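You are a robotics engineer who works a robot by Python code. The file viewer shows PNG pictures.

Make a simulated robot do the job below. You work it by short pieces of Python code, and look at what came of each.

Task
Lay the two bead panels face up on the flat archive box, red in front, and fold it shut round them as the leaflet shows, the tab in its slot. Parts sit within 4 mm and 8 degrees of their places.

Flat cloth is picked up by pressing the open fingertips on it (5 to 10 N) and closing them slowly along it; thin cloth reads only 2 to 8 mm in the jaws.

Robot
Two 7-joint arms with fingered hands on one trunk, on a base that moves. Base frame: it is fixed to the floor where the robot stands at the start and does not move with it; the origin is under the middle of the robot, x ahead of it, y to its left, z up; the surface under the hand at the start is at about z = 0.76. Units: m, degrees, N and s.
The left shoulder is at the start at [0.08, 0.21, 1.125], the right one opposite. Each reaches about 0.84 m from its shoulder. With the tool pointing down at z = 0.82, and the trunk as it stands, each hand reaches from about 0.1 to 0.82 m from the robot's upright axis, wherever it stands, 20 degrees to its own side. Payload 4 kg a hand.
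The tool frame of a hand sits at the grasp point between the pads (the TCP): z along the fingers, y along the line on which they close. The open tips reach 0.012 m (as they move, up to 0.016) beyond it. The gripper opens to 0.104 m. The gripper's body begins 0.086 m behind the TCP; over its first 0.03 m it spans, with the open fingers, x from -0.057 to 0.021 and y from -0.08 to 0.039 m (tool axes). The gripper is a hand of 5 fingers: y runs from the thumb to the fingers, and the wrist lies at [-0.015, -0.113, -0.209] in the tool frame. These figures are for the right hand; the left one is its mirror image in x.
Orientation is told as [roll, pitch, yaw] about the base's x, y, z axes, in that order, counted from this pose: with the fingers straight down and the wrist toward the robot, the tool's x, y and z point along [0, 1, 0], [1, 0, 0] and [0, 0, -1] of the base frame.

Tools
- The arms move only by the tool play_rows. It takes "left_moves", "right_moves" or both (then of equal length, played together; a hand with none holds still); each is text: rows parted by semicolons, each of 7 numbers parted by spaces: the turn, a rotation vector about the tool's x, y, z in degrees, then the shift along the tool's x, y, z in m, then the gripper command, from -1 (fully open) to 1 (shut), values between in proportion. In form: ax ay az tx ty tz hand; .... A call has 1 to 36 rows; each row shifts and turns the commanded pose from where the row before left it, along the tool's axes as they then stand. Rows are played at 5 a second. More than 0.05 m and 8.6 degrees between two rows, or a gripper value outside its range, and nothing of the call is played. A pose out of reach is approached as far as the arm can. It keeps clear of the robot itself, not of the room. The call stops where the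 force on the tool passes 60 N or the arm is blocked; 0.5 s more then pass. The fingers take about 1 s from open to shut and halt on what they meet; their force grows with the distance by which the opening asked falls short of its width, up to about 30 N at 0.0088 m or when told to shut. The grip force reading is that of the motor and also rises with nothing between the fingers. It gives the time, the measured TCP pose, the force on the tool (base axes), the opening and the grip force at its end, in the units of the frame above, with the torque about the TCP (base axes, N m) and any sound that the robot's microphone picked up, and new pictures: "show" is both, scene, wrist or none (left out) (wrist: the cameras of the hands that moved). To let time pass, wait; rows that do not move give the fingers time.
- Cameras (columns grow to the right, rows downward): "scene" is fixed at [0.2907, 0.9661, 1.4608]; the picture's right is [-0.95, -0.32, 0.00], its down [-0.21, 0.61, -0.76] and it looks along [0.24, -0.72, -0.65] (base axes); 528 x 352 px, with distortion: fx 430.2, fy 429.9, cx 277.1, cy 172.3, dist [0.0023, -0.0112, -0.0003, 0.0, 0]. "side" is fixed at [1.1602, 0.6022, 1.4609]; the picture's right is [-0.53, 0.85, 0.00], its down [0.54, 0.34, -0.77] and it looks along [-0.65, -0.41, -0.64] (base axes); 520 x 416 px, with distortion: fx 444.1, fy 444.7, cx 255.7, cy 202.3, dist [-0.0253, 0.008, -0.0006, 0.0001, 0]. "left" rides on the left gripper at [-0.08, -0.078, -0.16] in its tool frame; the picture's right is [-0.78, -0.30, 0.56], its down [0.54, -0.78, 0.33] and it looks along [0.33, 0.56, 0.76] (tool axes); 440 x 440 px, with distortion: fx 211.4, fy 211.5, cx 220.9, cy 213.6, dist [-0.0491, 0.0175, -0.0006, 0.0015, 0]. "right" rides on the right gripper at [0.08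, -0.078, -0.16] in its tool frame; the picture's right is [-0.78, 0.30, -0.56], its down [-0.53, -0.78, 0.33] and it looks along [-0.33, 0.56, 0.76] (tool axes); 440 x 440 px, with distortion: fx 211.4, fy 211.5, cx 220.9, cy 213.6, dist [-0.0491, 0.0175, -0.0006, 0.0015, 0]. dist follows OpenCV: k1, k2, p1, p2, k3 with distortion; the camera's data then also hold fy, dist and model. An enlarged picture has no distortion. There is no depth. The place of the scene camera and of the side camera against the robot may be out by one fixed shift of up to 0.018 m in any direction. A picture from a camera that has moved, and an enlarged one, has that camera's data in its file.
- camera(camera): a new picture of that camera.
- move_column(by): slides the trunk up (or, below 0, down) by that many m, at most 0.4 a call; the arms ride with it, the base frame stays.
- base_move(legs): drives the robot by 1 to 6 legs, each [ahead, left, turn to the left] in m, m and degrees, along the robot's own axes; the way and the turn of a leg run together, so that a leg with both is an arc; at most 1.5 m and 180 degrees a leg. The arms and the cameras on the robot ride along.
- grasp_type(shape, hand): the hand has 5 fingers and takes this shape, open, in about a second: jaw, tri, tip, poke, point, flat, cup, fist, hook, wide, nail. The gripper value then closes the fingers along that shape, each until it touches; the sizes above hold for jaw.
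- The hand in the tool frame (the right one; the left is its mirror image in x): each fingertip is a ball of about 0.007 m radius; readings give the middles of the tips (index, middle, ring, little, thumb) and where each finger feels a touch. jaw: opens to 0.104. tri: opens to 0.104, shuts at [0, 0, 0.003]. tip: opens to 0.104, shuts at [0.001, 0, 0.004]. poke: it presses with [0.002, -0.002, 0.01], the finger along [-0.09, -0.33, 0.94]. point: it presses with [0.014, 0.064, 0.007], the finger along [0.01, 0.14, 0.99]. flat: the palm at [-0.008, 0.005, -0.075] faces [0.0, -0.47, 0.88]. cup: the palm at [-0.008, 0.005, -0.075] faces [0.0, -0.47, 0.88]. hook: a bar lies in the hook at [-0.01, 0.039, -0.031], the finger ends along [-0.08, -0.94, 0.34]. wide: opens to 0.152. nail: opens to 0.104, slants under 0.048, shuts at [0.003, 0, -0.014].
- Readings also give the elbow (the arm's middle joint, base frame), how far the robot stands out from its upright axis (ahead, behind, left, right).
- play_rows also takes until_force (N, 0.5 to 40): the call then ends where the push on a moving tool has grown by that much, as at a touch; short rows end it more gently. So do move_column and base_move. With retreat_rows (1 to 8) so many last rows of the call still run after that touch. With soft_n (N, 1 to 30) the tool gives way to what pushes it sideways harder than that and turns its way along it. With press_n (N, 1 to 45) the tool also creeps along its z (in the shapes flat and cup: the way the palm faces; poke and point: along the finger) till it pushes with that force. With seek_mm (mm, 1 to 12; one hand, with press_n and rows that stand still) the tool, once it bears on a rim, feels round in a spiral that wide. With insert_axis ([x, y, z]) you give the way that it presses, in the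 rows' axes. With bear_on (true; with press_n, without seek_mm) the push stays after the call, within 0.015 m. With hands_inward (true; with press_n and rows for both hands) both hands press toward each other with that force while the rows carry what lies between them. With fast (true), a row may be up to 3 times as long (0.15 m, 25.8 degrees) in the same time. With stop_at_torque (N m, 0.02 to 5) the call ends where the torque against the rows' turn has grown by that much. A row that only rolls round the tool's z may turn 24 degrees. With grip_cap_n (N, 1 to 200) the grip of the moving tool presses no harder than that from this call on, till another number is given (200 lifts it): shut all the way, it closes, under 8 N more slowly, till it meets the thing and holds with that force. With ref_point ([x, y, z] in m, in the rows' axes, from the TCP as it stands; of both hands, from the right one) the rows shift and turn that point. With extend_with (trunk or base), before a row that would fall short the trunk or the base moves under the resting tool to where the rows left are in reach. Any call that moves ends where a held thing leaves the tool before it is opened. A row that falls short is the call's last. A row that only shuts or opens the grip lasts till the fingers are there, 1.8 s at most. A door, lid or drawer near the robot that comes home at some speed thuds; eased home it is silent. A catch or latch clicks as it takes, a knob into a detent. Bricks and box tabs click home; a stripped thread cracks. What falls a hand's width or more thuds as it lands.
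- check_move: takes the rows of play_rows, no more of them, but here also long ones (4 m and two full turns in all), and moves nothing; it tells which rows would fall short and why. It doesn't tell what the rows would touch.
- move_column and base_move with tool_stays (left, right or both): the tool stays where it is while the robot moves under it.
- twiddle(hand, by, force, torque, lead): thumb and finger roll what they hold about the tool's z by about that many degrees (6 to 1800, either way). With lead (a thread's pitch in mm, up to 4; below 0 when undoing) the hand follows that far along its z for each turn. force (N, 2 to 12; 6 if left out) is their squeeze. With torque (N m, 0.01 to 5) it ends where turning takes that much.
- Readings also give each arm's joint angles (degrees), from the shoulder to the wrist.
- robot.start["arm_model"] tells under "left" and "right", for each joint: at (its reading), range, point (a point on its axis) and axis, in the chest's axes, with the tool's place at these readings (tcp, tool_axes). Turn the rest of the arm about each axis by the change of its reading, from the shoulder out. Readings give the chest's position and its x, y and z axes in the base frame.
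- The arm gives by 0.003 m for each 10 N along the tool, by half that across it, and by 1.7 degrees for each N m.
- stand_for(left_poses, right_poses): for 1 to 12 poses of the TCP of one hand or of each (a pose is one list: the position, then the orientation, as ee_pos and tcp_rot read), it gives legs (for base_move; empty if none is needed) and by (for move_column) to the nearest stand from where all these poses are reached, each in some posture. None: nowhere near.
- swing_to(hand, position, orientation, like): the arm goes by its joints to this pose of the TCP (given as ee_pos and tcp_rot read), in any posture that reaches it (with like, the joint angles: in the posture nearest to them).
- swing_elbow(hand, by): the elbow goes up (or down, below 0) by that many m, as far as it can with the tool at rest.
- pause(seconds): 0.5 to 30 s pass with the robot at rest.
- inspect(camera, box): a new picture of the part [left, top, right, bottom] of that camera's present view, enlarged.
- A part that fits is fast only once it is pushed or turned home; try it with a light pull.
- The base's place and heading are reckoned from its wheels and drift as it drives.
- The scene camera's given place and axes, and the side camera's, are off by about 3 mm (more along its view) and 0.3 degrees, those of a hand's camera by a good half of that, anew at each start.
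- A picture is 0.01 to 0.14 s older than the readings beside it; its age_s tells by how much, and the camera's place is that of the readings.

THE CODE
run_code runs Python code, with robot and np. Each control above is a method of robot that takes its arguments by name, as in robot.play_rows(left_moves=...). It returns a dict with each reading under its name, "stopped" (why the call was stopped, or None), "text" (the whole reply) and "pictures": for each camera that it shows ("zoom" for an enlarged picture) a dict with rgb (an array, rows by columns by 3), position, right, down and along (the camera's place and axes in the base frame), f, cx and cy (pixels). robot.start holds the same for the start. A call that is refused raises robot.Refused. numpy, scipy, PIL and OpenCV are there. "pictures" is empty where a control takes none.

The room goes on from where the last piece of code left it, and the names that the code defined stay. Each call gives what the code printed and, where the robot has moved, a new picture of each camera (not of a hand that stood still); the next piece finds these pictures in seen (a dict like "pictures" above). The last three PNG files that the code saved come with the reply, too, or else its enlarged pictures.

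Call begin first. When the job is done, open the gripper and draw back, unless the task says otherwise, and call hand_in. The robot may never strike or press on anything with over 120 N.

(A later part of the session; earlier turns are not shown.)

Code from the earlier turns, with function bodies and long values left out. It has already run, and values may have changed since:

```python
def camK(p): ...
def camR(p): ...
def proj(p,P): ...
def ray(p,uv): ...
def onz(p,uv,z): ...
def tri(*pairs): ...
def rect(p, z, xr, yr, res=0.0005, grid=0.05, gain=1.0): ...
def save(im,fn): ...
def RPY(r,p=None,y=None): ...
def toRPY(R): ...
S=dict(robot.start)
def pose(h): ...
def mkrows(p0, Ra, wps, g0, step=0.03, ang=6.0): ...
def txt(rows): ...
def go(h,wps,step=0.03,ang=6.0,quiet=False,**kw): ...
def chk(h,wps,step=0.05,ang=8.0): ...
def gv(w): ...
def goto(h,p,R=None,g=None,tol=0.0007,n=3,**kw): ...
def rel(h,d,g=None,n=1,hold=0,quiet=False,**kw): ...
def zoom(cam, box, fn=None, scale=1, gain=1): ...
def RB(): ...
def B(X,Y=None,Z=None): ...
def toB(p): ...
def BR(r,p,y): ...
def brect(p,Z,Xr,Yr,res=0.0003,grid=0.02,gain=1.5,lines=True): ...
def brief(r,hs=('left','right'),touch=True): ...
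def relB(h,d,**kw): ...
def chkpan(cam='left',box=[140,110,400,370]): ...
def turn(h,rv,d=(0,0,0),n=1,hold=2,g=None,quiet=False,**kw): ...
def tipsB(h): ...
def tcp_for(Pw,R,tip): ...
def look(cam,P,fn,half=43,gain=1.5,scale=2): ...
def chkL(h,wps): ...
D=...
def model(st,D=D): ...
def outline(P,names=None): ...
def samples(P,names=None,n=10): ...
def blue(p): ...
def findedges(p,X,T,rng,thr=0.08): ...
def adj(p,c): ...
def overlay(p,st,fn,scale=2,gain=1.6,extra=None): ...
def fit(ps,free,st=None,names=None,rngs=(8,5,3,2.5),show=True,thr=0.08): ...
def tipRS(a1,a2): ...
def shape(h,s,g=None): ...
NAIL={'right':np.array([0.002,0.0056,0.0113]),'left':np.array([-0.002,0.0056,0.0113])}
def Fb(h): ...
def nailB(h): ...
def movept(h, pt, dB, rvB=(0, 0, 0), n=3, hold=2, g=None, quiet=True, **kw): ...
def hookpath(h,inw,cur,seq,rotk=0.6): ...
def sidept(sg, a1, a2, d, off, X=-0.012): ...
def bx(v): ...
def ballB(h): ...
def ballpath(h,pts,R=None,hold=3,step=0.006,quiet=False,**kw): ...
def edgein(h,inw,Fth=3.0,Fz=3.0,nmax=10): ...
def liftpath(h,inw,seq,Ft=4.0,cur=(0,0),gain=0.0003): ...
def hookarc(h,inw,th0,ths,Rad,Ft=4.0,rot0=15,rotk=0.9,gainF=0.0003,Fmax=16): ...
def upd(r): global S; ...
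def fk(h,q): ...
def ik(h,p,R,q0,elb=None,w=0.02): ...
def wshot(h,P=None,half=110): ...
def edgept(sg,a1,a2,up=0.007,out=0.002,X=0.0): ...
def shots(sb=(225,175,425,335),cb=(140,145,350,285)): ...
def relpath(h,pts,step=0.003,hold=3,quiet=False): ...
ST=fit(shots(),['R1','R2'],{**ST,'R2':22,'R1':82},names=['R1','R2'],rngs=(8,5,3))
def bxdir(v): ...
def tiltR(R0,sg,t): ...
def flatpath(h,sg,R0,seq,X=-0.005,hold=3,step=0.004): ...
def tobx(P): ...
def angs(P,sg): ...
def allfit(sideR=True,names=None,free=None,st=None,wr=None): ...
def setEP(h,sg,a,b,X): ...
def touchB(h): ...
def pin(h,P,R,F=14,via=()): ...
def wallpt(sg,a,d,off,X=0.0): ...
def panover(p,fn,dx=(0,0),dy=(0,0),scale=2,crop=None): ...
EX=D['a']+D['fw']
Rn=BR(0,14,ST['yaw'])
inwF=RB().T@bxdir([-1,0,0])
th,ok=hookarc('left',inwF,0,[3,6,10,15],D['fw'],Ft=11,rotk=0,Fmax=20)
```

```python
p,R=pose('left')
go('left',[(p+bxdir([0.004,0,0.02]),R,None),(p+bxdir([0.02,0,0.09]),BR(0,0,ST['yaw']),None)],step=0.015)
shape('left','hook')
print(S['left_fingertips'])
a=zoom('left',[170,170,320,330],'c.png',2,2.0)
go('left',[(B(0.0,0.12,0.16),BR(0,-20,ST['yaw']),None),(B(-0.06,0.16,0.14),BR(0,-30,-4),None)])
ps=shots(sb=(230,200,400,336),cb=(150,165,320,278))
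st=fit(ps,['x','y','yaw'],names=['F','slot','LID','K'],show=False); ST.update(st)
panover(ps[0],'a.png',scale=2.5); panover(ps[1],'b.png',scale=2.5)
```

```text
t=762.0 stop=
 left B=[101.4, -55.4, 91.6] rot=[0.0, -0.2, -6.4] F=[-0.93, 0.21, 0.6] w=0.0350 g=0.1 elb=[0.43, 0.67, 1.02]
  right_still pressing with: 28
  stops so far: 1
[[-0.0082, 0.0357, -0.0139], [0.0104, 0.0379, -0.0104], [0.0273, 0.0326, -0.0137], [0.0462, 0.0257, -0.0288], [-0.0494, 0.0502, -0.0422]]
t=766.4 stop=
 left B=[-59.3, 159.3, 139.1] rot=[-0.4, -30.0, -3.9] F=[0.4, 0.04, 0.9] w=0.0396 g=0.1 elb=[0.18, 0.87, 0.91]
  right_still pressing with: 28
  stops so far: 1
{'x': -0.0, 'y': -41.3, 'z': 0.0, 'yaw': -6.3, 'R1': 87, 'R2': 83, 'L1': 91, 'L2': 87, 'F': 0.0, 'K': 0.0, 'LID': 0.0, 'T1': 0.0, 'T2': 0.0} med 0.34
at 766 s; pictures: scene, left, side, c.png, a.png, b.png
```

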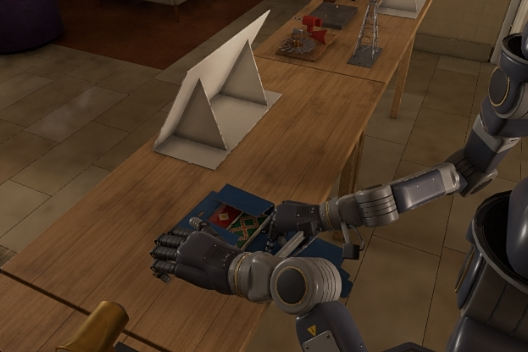

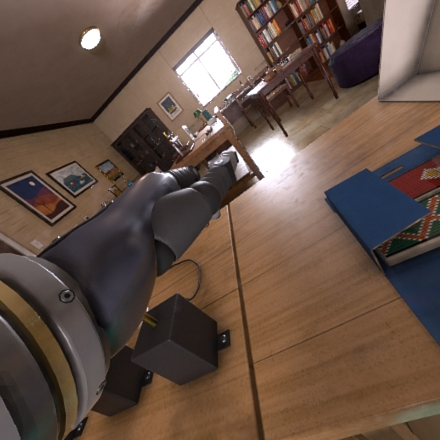

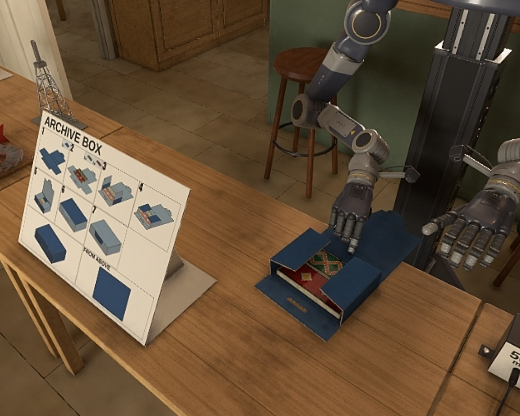

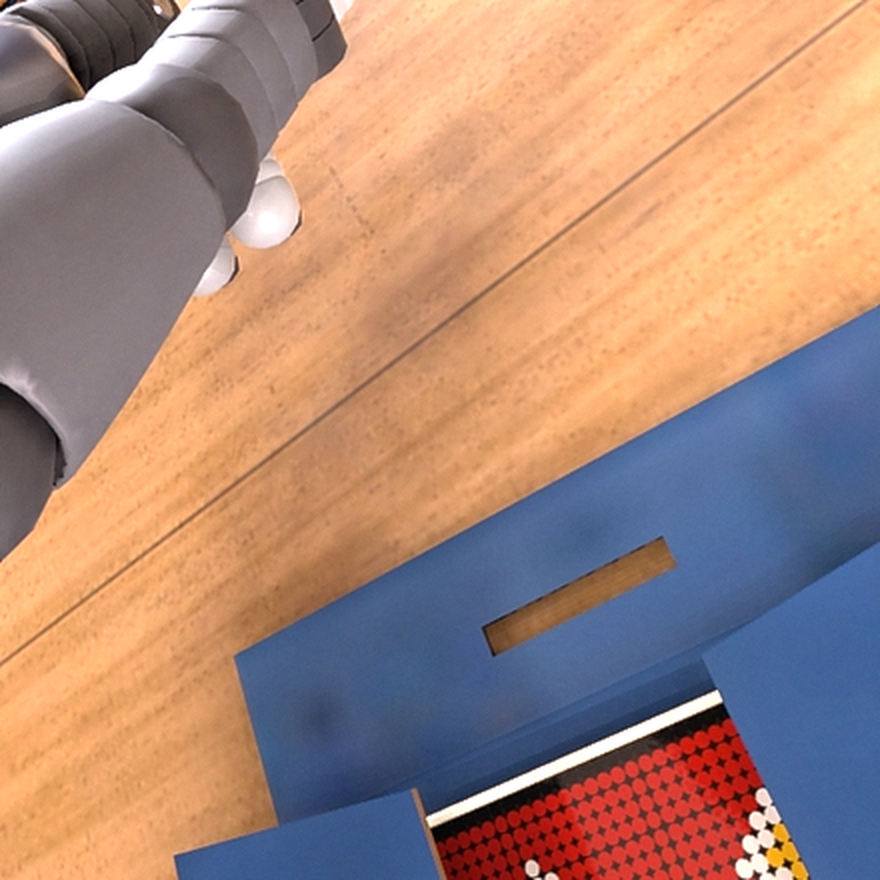

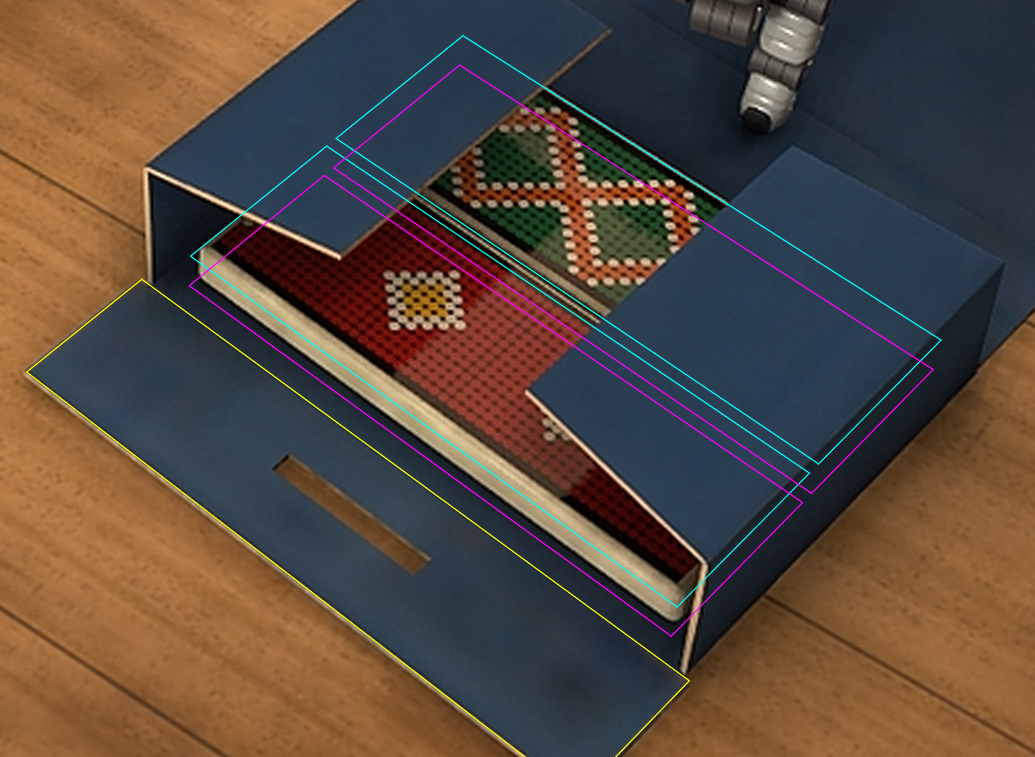

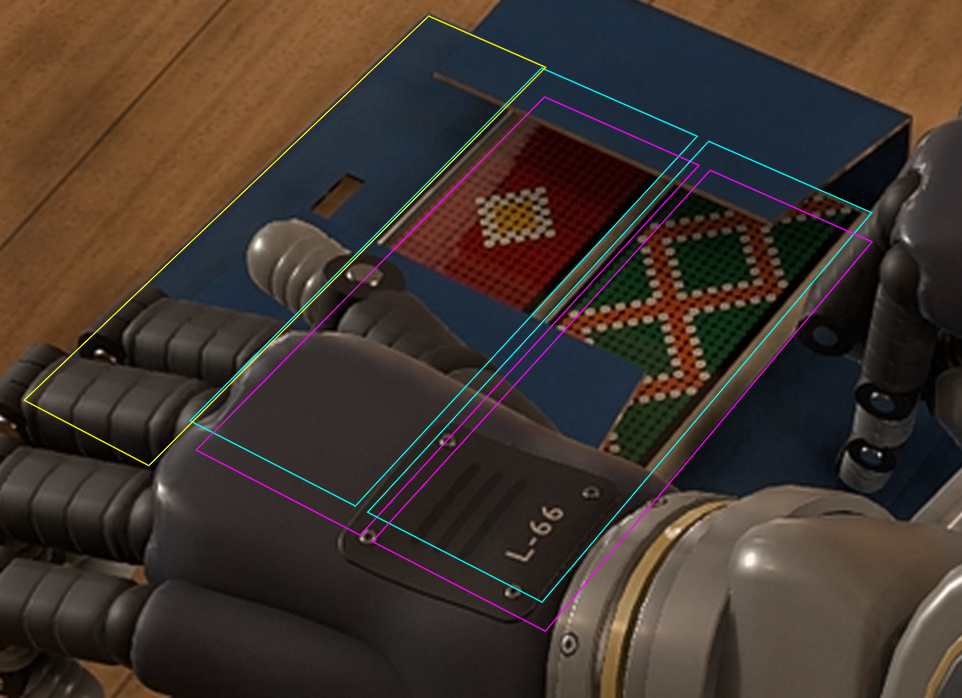

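```python
HM=np.array([0.0104,0.0379,-0.0104])
NAIL['left']=HM+np.array([0,-0.0045,0.0072])
Rn=BR(0,-6,ST['yaw'])
go('left',[(B(0.03,0.08,0.15),BR(0,-15,ST['yaw']),None),(tcp_for(bx([EX+0.02,-0.004,0.08]),Rn,NAIL['left']),Rn,None)],quiet=True)
goto('left',tcp_for(bx([EX+0.012,-0.004,0.008]),Rn,NAIL['left']),Rn)
r=relB('left',[0,0,-0.012],n=12,hold=0,until_force=2.0,quiet=True)
r=relB('left',[0,0,0],hold=3)
print(tobx(pose('left')[0]+pose('left')[1]@NAIL['left'])*1000, S.get('left_touch'),S['left_fingertips'])
pl=zoom('left',[130,110,320,300],'a.png',2,2.0)
look('side',bx([0.11,0,0.0]),'b.png',55,1.3)
```

```text
t=771.5 stop=
 left B=[87.3, -65.3, 3.1] rot=[0.1, -5.6, -6.2] F=[0.92, -0.11, -1.5] w=0.0396 g=0.1 elb=[0.4, 0.67, 0.96]
  right_still pressing with: 28
  stops so far: 1
t=775.5 stop=
 left B=[84.8, -64.7, -7.0] rot=[0.1, -5.6, -6.4] F=[0.01, -0.01, 1.01] w=0.0396 g=0.0 elb=[0.4, 0.67, 0.96]
   touch(B) [None, [117.9, -60.3, -1.3], None, None, None]
  right_still pressing with: 28
  stops so far: 1
[119.79829919  -3.53165721  -0.53794353] [None, [0.008, 0.0329, -0.0025], None, None, None] [[-0.0081, 0.033, -0.0171], [0.0092, 0.0365, -0.0096], [0.0282, 0.0304, -0.0159], [0.0451, 0.0221, -0.0305], [-0.0493, 0.0483, -0.0423]]
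at 776 s; pictures: scene, left, side, a.png, b.png
```

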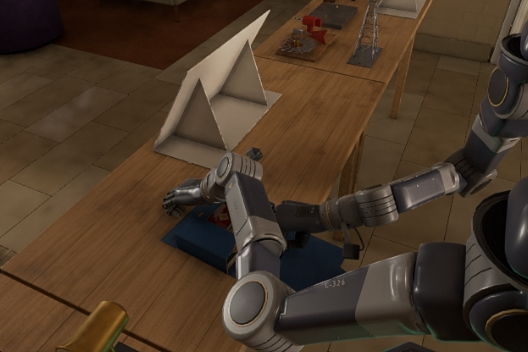

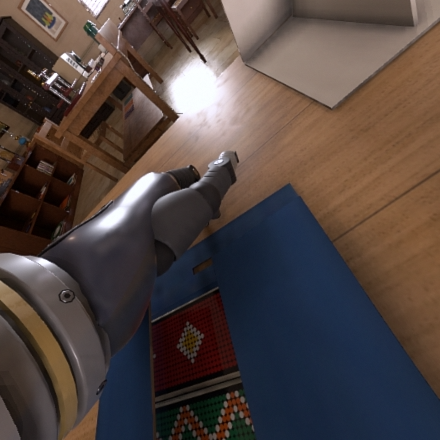

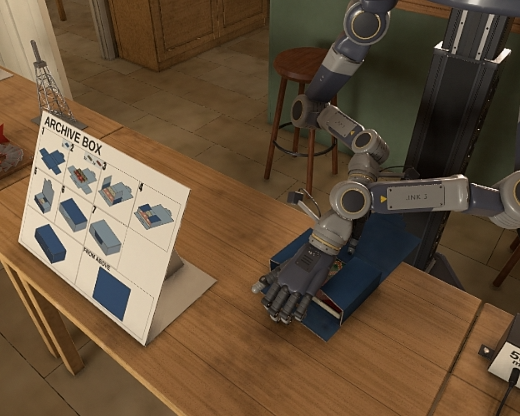

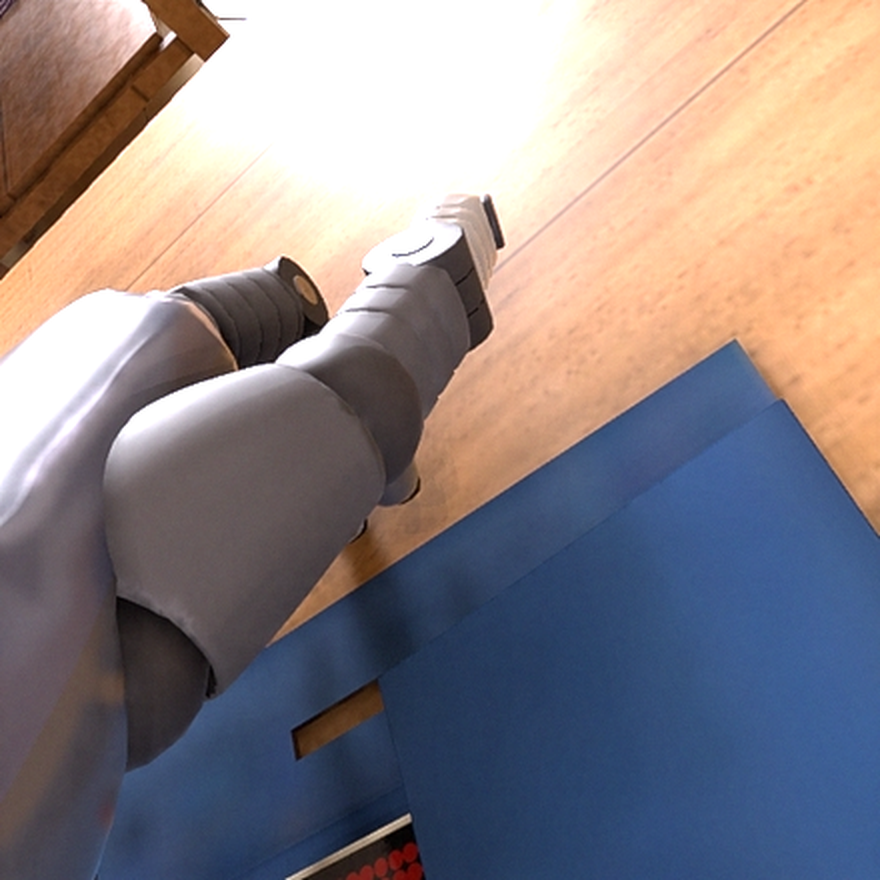

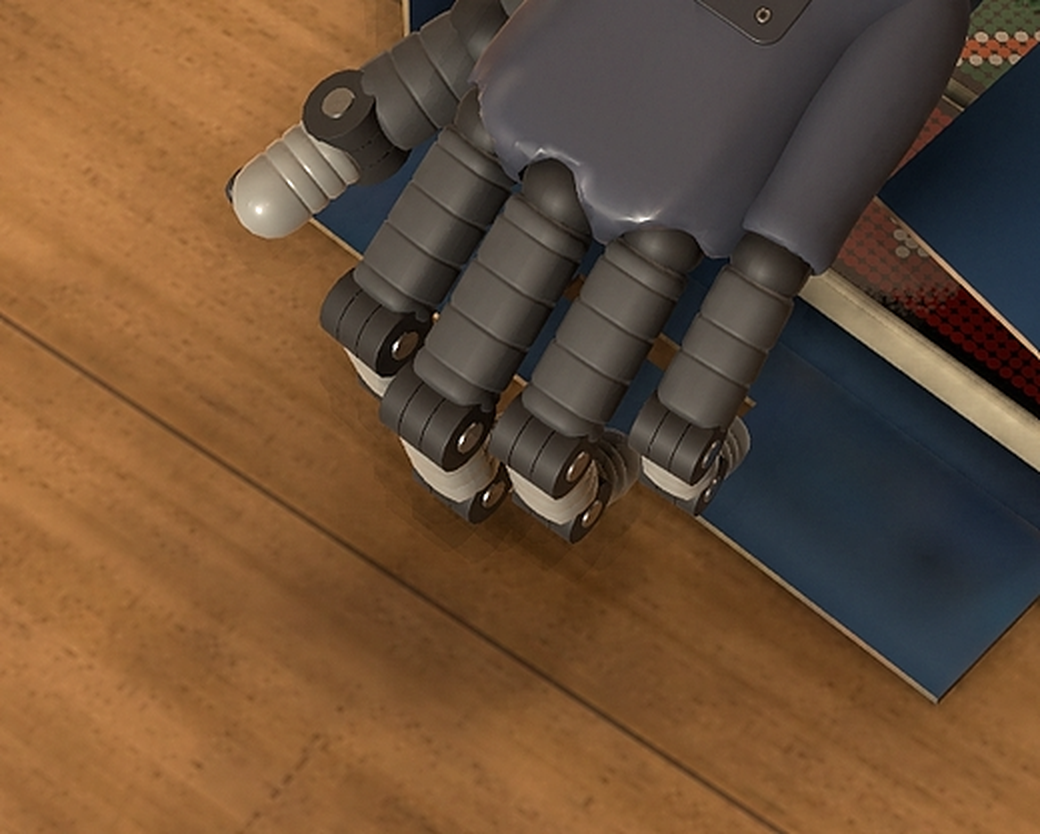

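```python
NAIL['left']=np.array([0.0085,0.0328,-0.0025])
def tstat(h,f,n=4):
    o=[]
    for i in range(n):
        relB(h,[0,0,0],hold=1,quiet=True); t=S.get(h+'_touch')
        if t and t[f]: o.append(np.r_[np.array(t[f])-S[h+'_fingertips'][f],t[f]])
    return (np.mean(o,0)*1000).round(1) if o else None
for i in range(5):
    F=Fb('left'); relB('left',[0,0,-np.clip((2.5-F[2])*0.0004,-0.001,0.001)],hold=2,quiet=True)
    print(toRPY(RB().T@pose('left')[1]).round(1),Fb('left').round(1),tstat('left',1),[k for k,v in enumerate(S.get('left_touch') or []) if v])
    if i<4: movept('left',NAIL['left'],[0,0,0],[0,4,0],n=2)
```

```text
[ 0.1 -5.7 -6.2] [ 0.7 -0.3  1.8] [-1.6 -4.9  6.7  8.9 32.4 -3.5] [1]
[-0.6 -2.  -5.9] [-0.3  0.5  2. ] [ 2.2 -4.2  6.8 12.4 32.9 -3.3] [1]
[-1.   2.  -5.9] [-0.   0.6  1.4] [ 4.  -3.3  7.1 13.8 33.5 -2.9] [1]
[-1.5  5.9 -6. ] [-0.  -0.   1.1] [-0.2  0.4  6.9 10.  37.4 -3.2] [1]
[-2.   9.8 -6.1] [0.3 0.5 3.1] [ 2.5  1.7  6.9 12.2 39.  -3.8] [1]
at 795 s; pictures: scene, left, side
```

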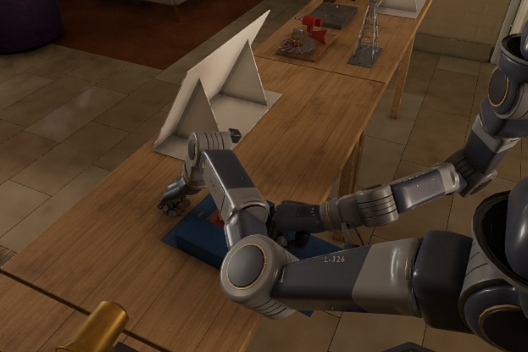

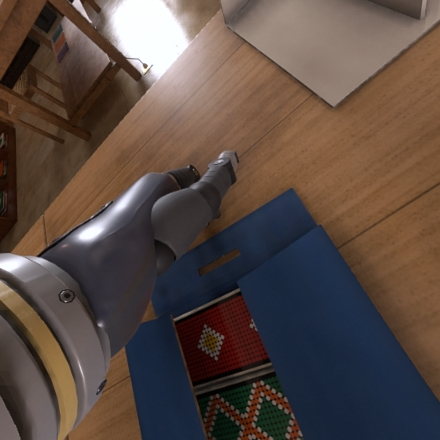

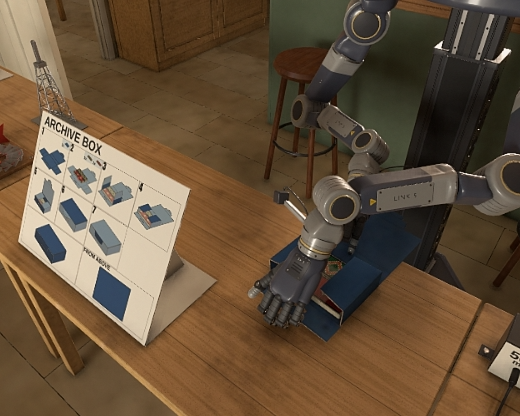

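```python
relB('left',[0.003,0,0.012],quiet=True)
NAIL['left']=np.array([0.0075,0.0326,-0.0031])
Rn=BR(2.0,1.0,ST['yaw']-22)
goto('left',tcp_for(bx([EX+0.007,0.0,0.006]),Rn,NAIL['left']),Rn)
r=relB('left',[0,0,-0.010],n=10,hold=0,until_force=2.0,quiet=True)
print(Fb('left').round(1),tstat('left',1,2))
ok=edgein('left',inwF,Fth=8.0,Fz=4.0,nmax=16); print(ok,tstat('left',1,2),S.get('left_touch'),Fb('left').round(1),Fb('right').round(1),toRPY(RB().T@pose('left')[1]).round(1))
look('side',bx([0.09,0,0.0]),'b.png',60,1.3)
```

```text
t=798.5 stop=
 left B=[83.7, -44.9, 4.1] rot=[1.9, 0.8, -28.4] F=[-0.37, 0.67, 1.0] w=0.0397 g=0.1 elb=[0.4, 0.69, 0.97]
  right_still pressing with: 28
  stops so far: 1
[ 0.8 -0.2  0.6] [-4.2 -3.9  7.   5.8 32.7 -3.4]
[116.6 -54.3   0.6] [0.18 0.18 0.99]
[ 1.166e+02 -5.380e+01 -1.000e-01] [ 0.81 -0.16  3.13]
[112.7 -53.7   0.3] [ 1.27 -0.73  4.29]
[112.7 -53.2  -1. ] [1.33 0.07 4.12]
[112.  -52.8  -1.4] [ 2.17 -0.36  5.17]
[109.1 -54.   -0.5] [ 1.19 -0.87  4.23]
[109.1 -53.6  -0.4] [0.7  0.06 4.86]
[107.4 -52.8  -0. ] [ 1.53 -0.17  4.32]
[105.9 -51.7   0.3] [ 3.13 -0.58  3.06]
[ 1.061e+02 -5.180e+01 -1.000e-01] [ 4.39 -0.93  3.33]
[105.4 -51.4   0.2] [ 6.46 -2.4   3.04]
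[ 1.058e+02 -5.150e+01 -1.000e-01] [ 8.36 -2.82  2.63]
[ 1.052e+02 -5.130e+01 -1.000e-01] [10.5  -3.43  3.81]
True [-2.9 -4.6  4.7  8.  34.  -4.7] [None, [0.0077, 0.0344, -0.0049], None, None, None] [11.8 -3.4  3.4] [-9.6 -1.  29.2] [  2.2   0.7 -28.3]
at 820 s; pictures: scene, left, side, b.png
```

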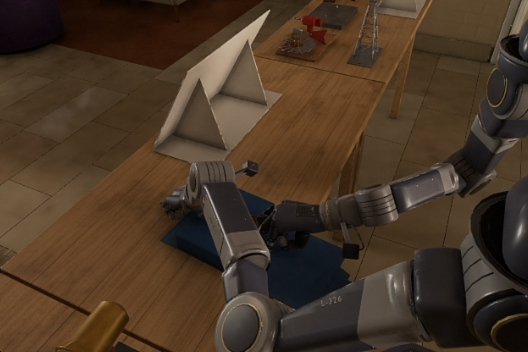

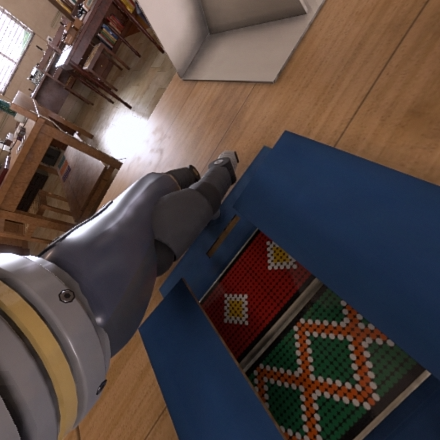

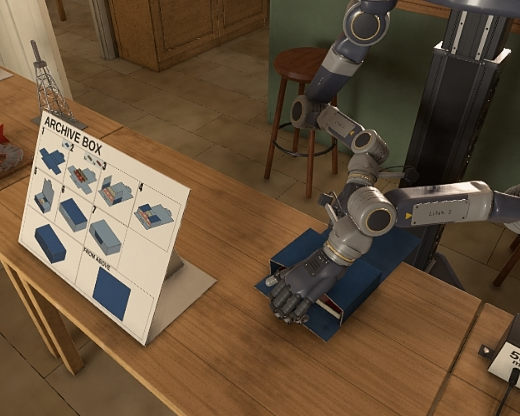

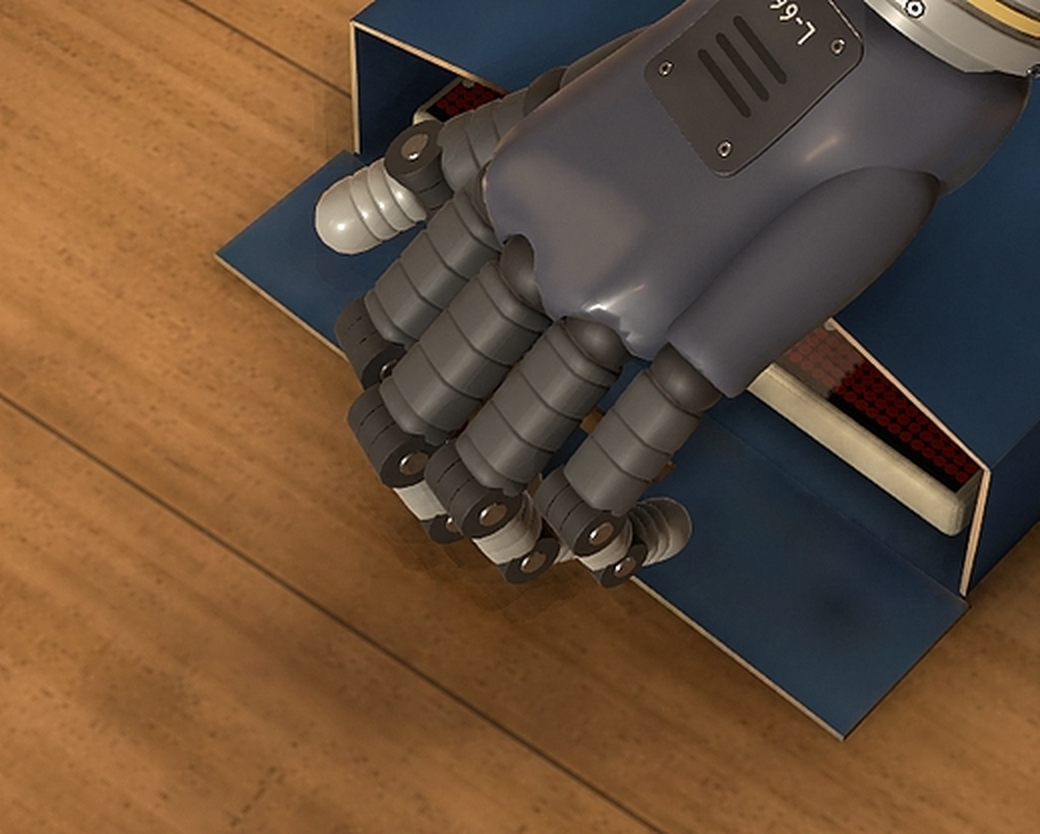

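```python
th,ok=hookarc('left',inwF,0,[1.5,3,5,8,12,16],D['fw'],Ft=11.5,rotk=0,Fmax=20); print(th,ok,S.get('left_touch'))
look('side',bx([0.09,0,0.0]),'b.png',60,1.3)
```

```text
1.5 [ 1.057e+02 -5.130e+01  1.000e-01] Fr 12.63 Ft -2.72 Fx 1.52 [  2.1   0.8 -28.2]
3 [105.1 -52.9   0.2] Fr 12.13 Ft -0.09 Fx 1.81 [  2.    0.9 -28.2]
5 [105.5 -52.9   0.7] Fr 12.15 Ft 1.26 Fx 0.39 [  2.2   1.  -28.1]
8 [106.5 -51.7   3.6] Fr 11.78 Ft 1.55 Fx 0.69 [  2.2   1.  -28.1]
12 [106.2 -51.2   7.1] Fr 11.72 Ft 1.97 Fx -0.19 [  2.2   1.  -28.1]
16 [103.5 -51.9   9.8] Fr 9.95 Ft 1.87 Fx 0.09 [  2.2   0.9 -27.9]
16 True [None, [0.0089, 0.0329, -0.004], None, None, None]
at 826 s; pictures: scene, left, side, b.png
```

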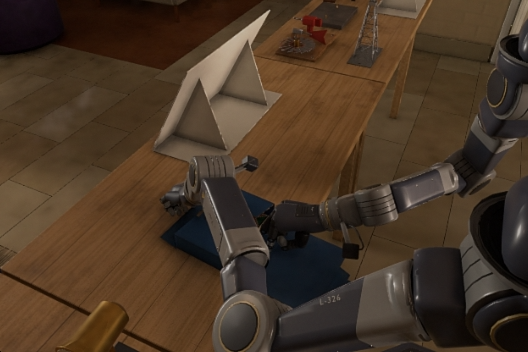

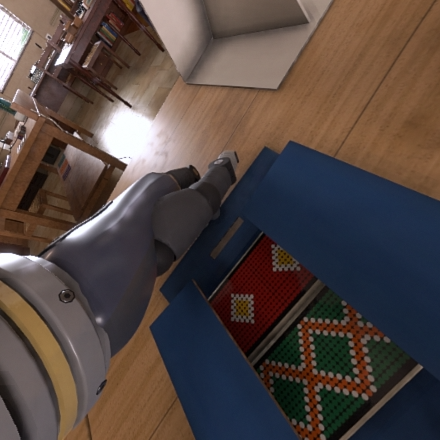

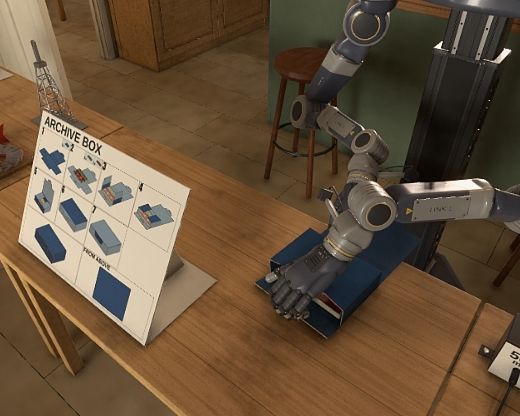

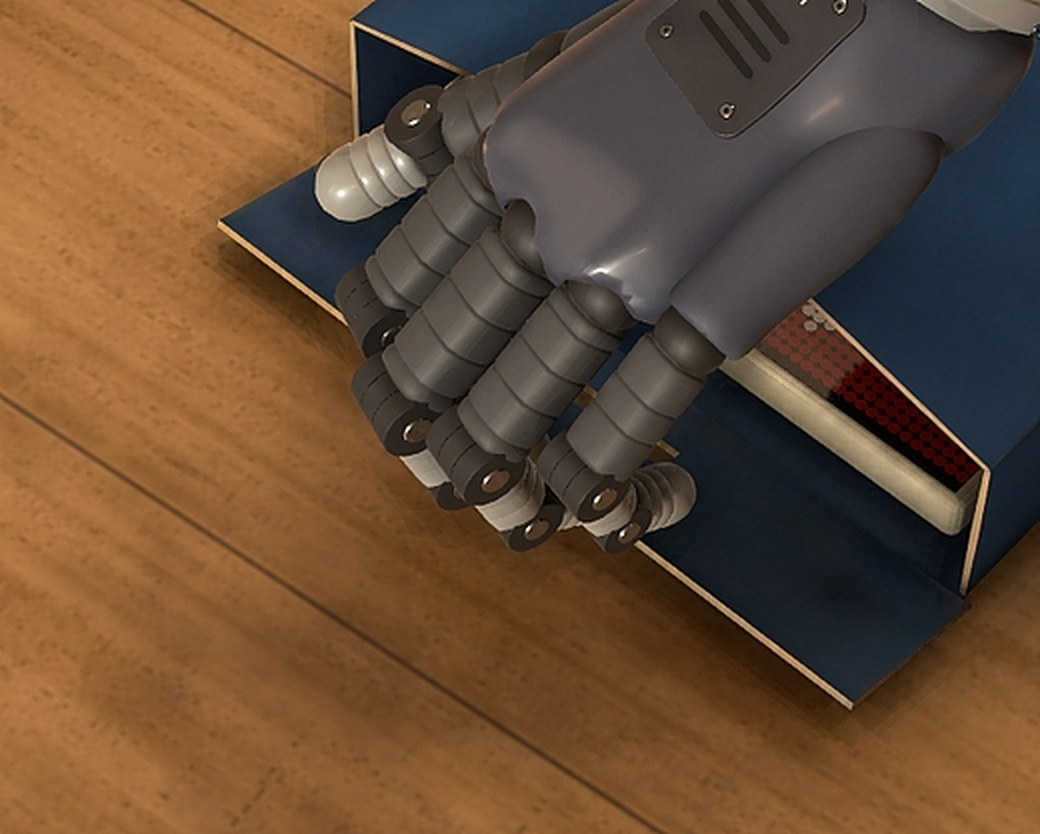

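```python
def thF():
    q=tobx(pose('left')[0]+pose('left')[1]@NAIL['left']); return np.degrees(np.arctan2(q[2],q[0]-D['a']))
th,ok=hookarc('left',inwF,14,[18,23,28,33,39,45],D['fw'],Ft=10,rotk=0,Fmax=20); print(th,ok,S.get('left_touch'),thF())
look('side',bx([0.09,0,0.0]),'b.png',60,1.3)
```

```text
18 [103.9 -51.6  14. ] Fr 8.60 Ft 2.47 Fx -0.55 [  2.    1.  -28.2]
23 [100.9 -51.6  17.1] Fr 9.52 Ft 2.39 Fx 0.39 [  1.9   0.9 -28.1]
28 [101.3 -51.   22.1] Fr 8.51 Ft 1.29 Fx -0.55 [  2.1   0.8 -28.1]
33 [ 98.7 -50.5  26. ] Fr 7.33 Ft 1.67 Fx -0.39 [  2.    0.7 -28.2]
39 [ 93.7 -50.2  29. ] Fr 8.47 Ft 1.12 Fx -0.14 [  2.    0.6 -28. ]
45 [ 90.4 -48.8  33.5] Fr 8.89 Ft 0.70 Fx 0.04 [  2.    0.5 -28.2]
45 True [None, [0.0083, 0.033, -0.0038], None, None, None] 52.82633609970501
at 832 s; pictures: scene, left, side, b.png
```

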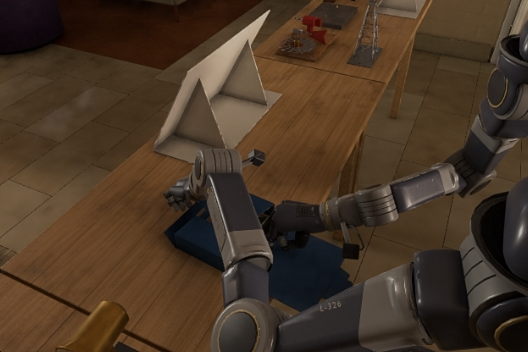

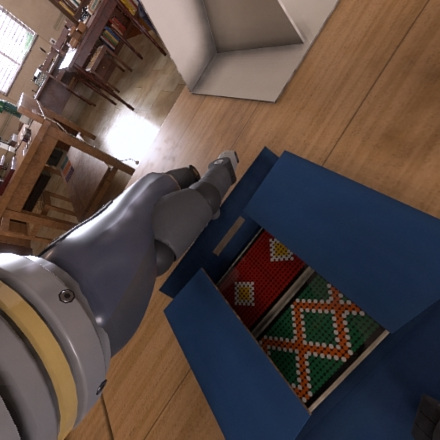

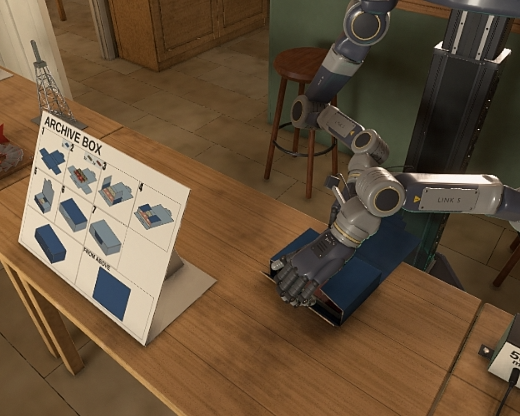

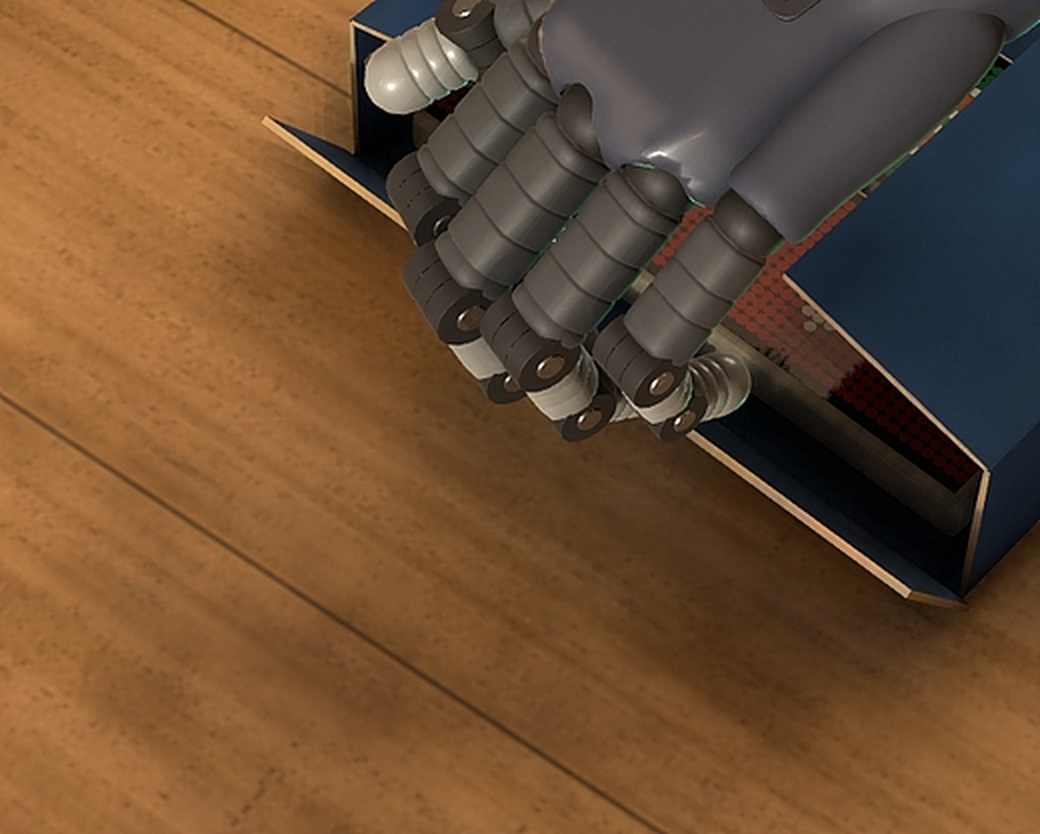

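```python
th,ok=hookarc('left',inwF,51,[56,61,66,71,76,81],D['fw'],Ft=10,rotk=0,Fmax=20); print(th,ok,S.get('left_touch'),thF())
ps=shots(sb=(230,200,400,336),cb=(150,165,320,278))
st=fit(ps,['F'],st={**ST,'F':82},names=['F','slot'])
```

```text
56 [ 86.4 -49.   34.8] Fr 8.15 Ft 2.30 Fx -1.26 [  2.1   0.6 -28.1]
61 [ 82.8 -48.9  37.5] Fr 9.14 Ft 1.28 Fx 0.01 [  2.    0.4 -28.3]
66 [ 78.8 -49.7  40.1] Fr 8.99 Ft 1.68 Fx -0.24 [  2.1   0.3 -28.2]
71 [ 74.2 -48.8  40.9] Fr 7.93 Ft 0.77 Fx -0.62 [  2.    0.5 -28.2]
76 [ 71.1 -48.2  42.4] Fr 8.23 Ft 0.77 Fx 0.13 [  2.    0.4 -28.2]
81 [ 64.6 -48.6  38.6] Fr 1.42 Ft 1.13 Fx 0.00 [  1.9   1.2 -28.2]
81 True [[-0.0105, 0.037, -0.0098], [0.0085, 0.0324, -0.0093], None, None, None] 90.47336148147811
{'x': -0.0, 'y': -41.3, 'z': 0.0, 'yaw': -6.3, 'R1': 87, 'R2': 83, 'L1': 91, 'L2': 87, 'F': 90.5, 'K': 0.0, 'LID': 0.0, 'T1': 0.0, 'T2': 0.0} med 0.83
at 839 s; pictures: scene, left, side, a.png, b.png
```

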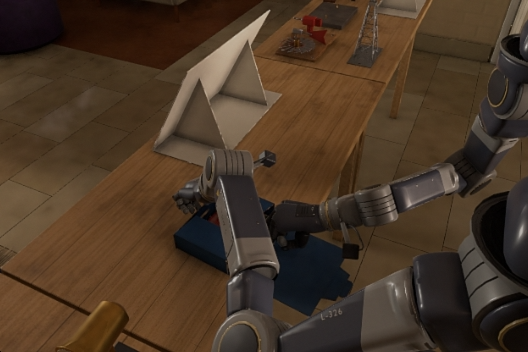

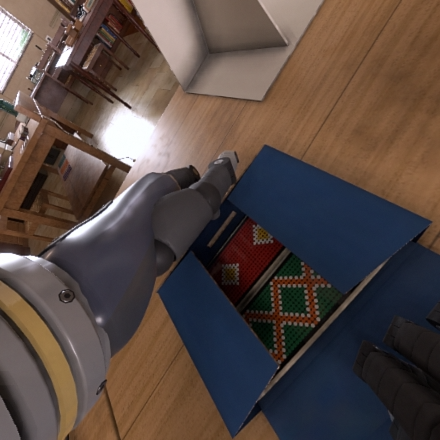

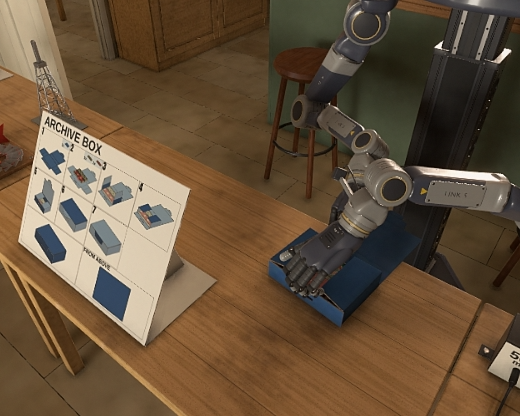

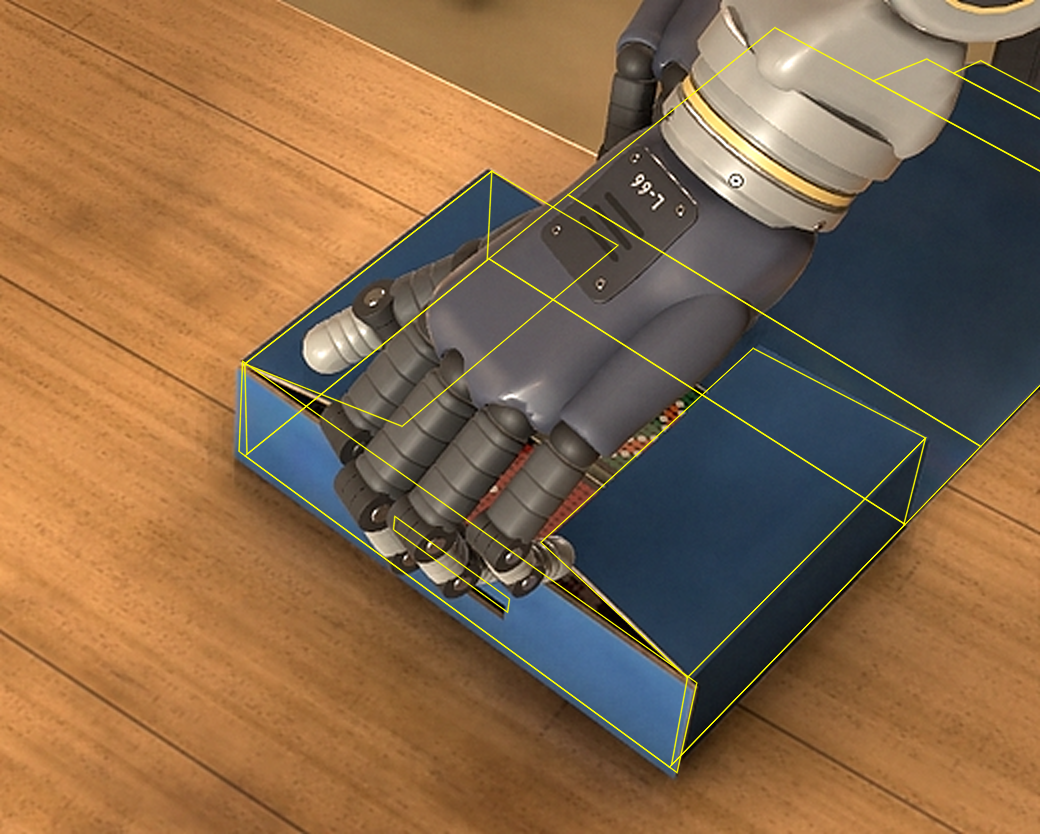

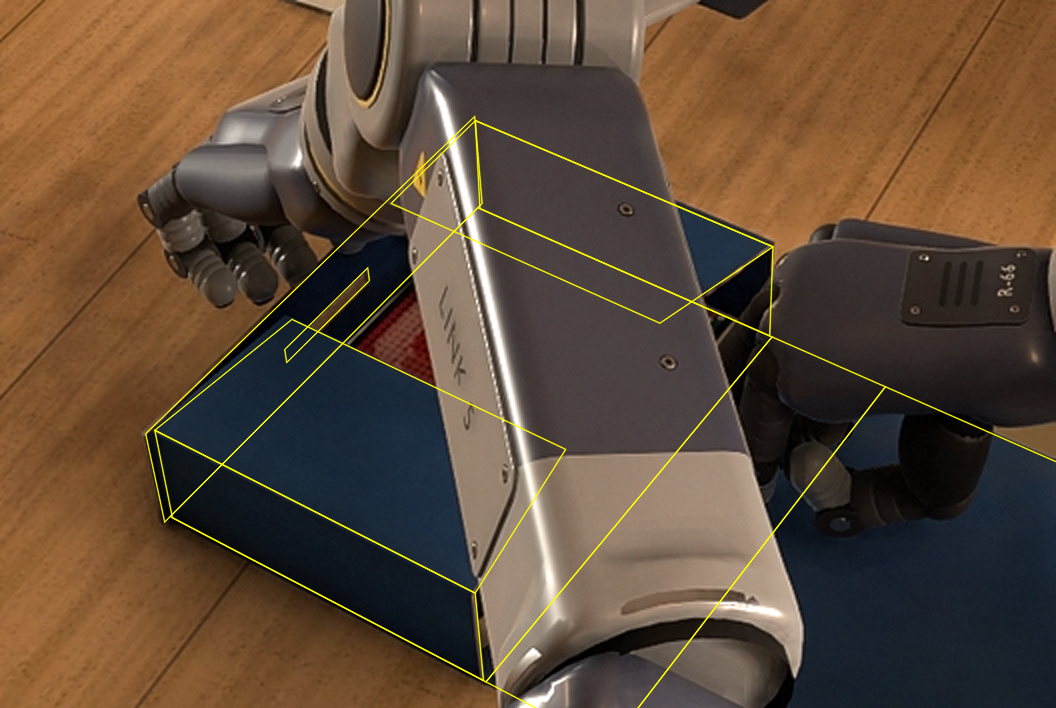

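```python
for i in range(5):
    F=Fb('left'); print(F.round(2),nailB('left').round(1))
    if F[0]>3: break
    relB('left',inwF*0.001,hold=3,quiet=True)
r=upd(robot.pause(seconds=20)); brief(r)
ps=shots(sb=(230,200,400,336),cb=(150,165,320,278))
st=fit(ps,['F'],st={**ST,'F':90},names=['F','slot'],show=False)
p,R=pose('left')
relpath('left',[p,p+bxdir([0.012,0,0.0]),p+bxdir([0.03,0,0.0]),p+bxdir([0.035,0,0.05])],step=0.005)
go('left',[(B(0.06,0.06,0.15),BR(0,-15,ST['yaw']),None),(B(-0.06,0.16,0.14),BR(0,-30,-4),None)],quiet=True)
shape('left','poke',1)
ps=shots(sb=(230,200,400,336),cb=(150,165,320,278))
st=fit(ps,['x','y','yaw','F','L1','L2','R1','R2'],st={**ST,'F':66},names=['F','slot','K','LID','L1','L2','R1','R2']); ST.update(st)
```

```text
[ 1.33 -0.15  1.23] [ 64.6 -48.6  38.6]
[1.54 0.2  1.81] [ 64.  -48.5  38.8]
[ 2.06 -0.67  2.82] [ 63.3 -47.2  38. ]
[ 5.44 -0.44  2.68] [ 63.8 -48.4  37.8]
t=862.1 stop=
 left B=[32.4, -38.6, 35.4] rot=[2.0, 0.8, -28.0] F=[7.83, -1.11, 2.33] w=0.0397 g=0.1 elb=[0.39, 0.72, 0.95]
   touch(B) [None, [64.4, -49.4, 40.5], None, None, None]
 right B=[-108.4, -38.2, 7.9] rot=[1.1, -26.4, 15.2] F=[-8.32, -0.15, 27.52] w=0.0000 g=0.0 elb=[0.12, 0.12, 0.84]
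   touch(B) [[-100.7, -33.3, 0.5], None, None, None, None]
  right_still pressing with: 28
  stops so far: 1
{'x': -0.0, 'y': -41.3, 'z': 0.0, 'yaw': -6.3, 'R1': 87, 'R2': 83, 'L1': 91, 'L2': 87, 'F': 91.5, 'K': 0.0, 'LID': 0.0, 'T1': 0.0, 'T2': 0.0} med 0.69
t=866.3 stop=
 left B=[66.8, -42.6, 82.6] rot=[1.9, 1.3, -28.3] F=[-0.14, 0.35, -0.25] w=0.0397 g=0.2 elb=[0.41, 0.7, 0.99]
  right_still pressing with: 28
  stops so far: 1
   ball [ 92.  -65.3  97.3]
{'x': 0.3, 'y': -40.8, 'z': 0.0, 'yaw': -6.1, 'R1': 86.7, 'R2': 83.6, 'L1': 88.6, 'L2': 85.3, 'F': 65.1, 'K': 0.0, 'LID': 0.0, 'T1': 0.0, 'T2': 0.0} med 0.64
at 872 s; pictures: scene, left, side, a.png, b.png
```

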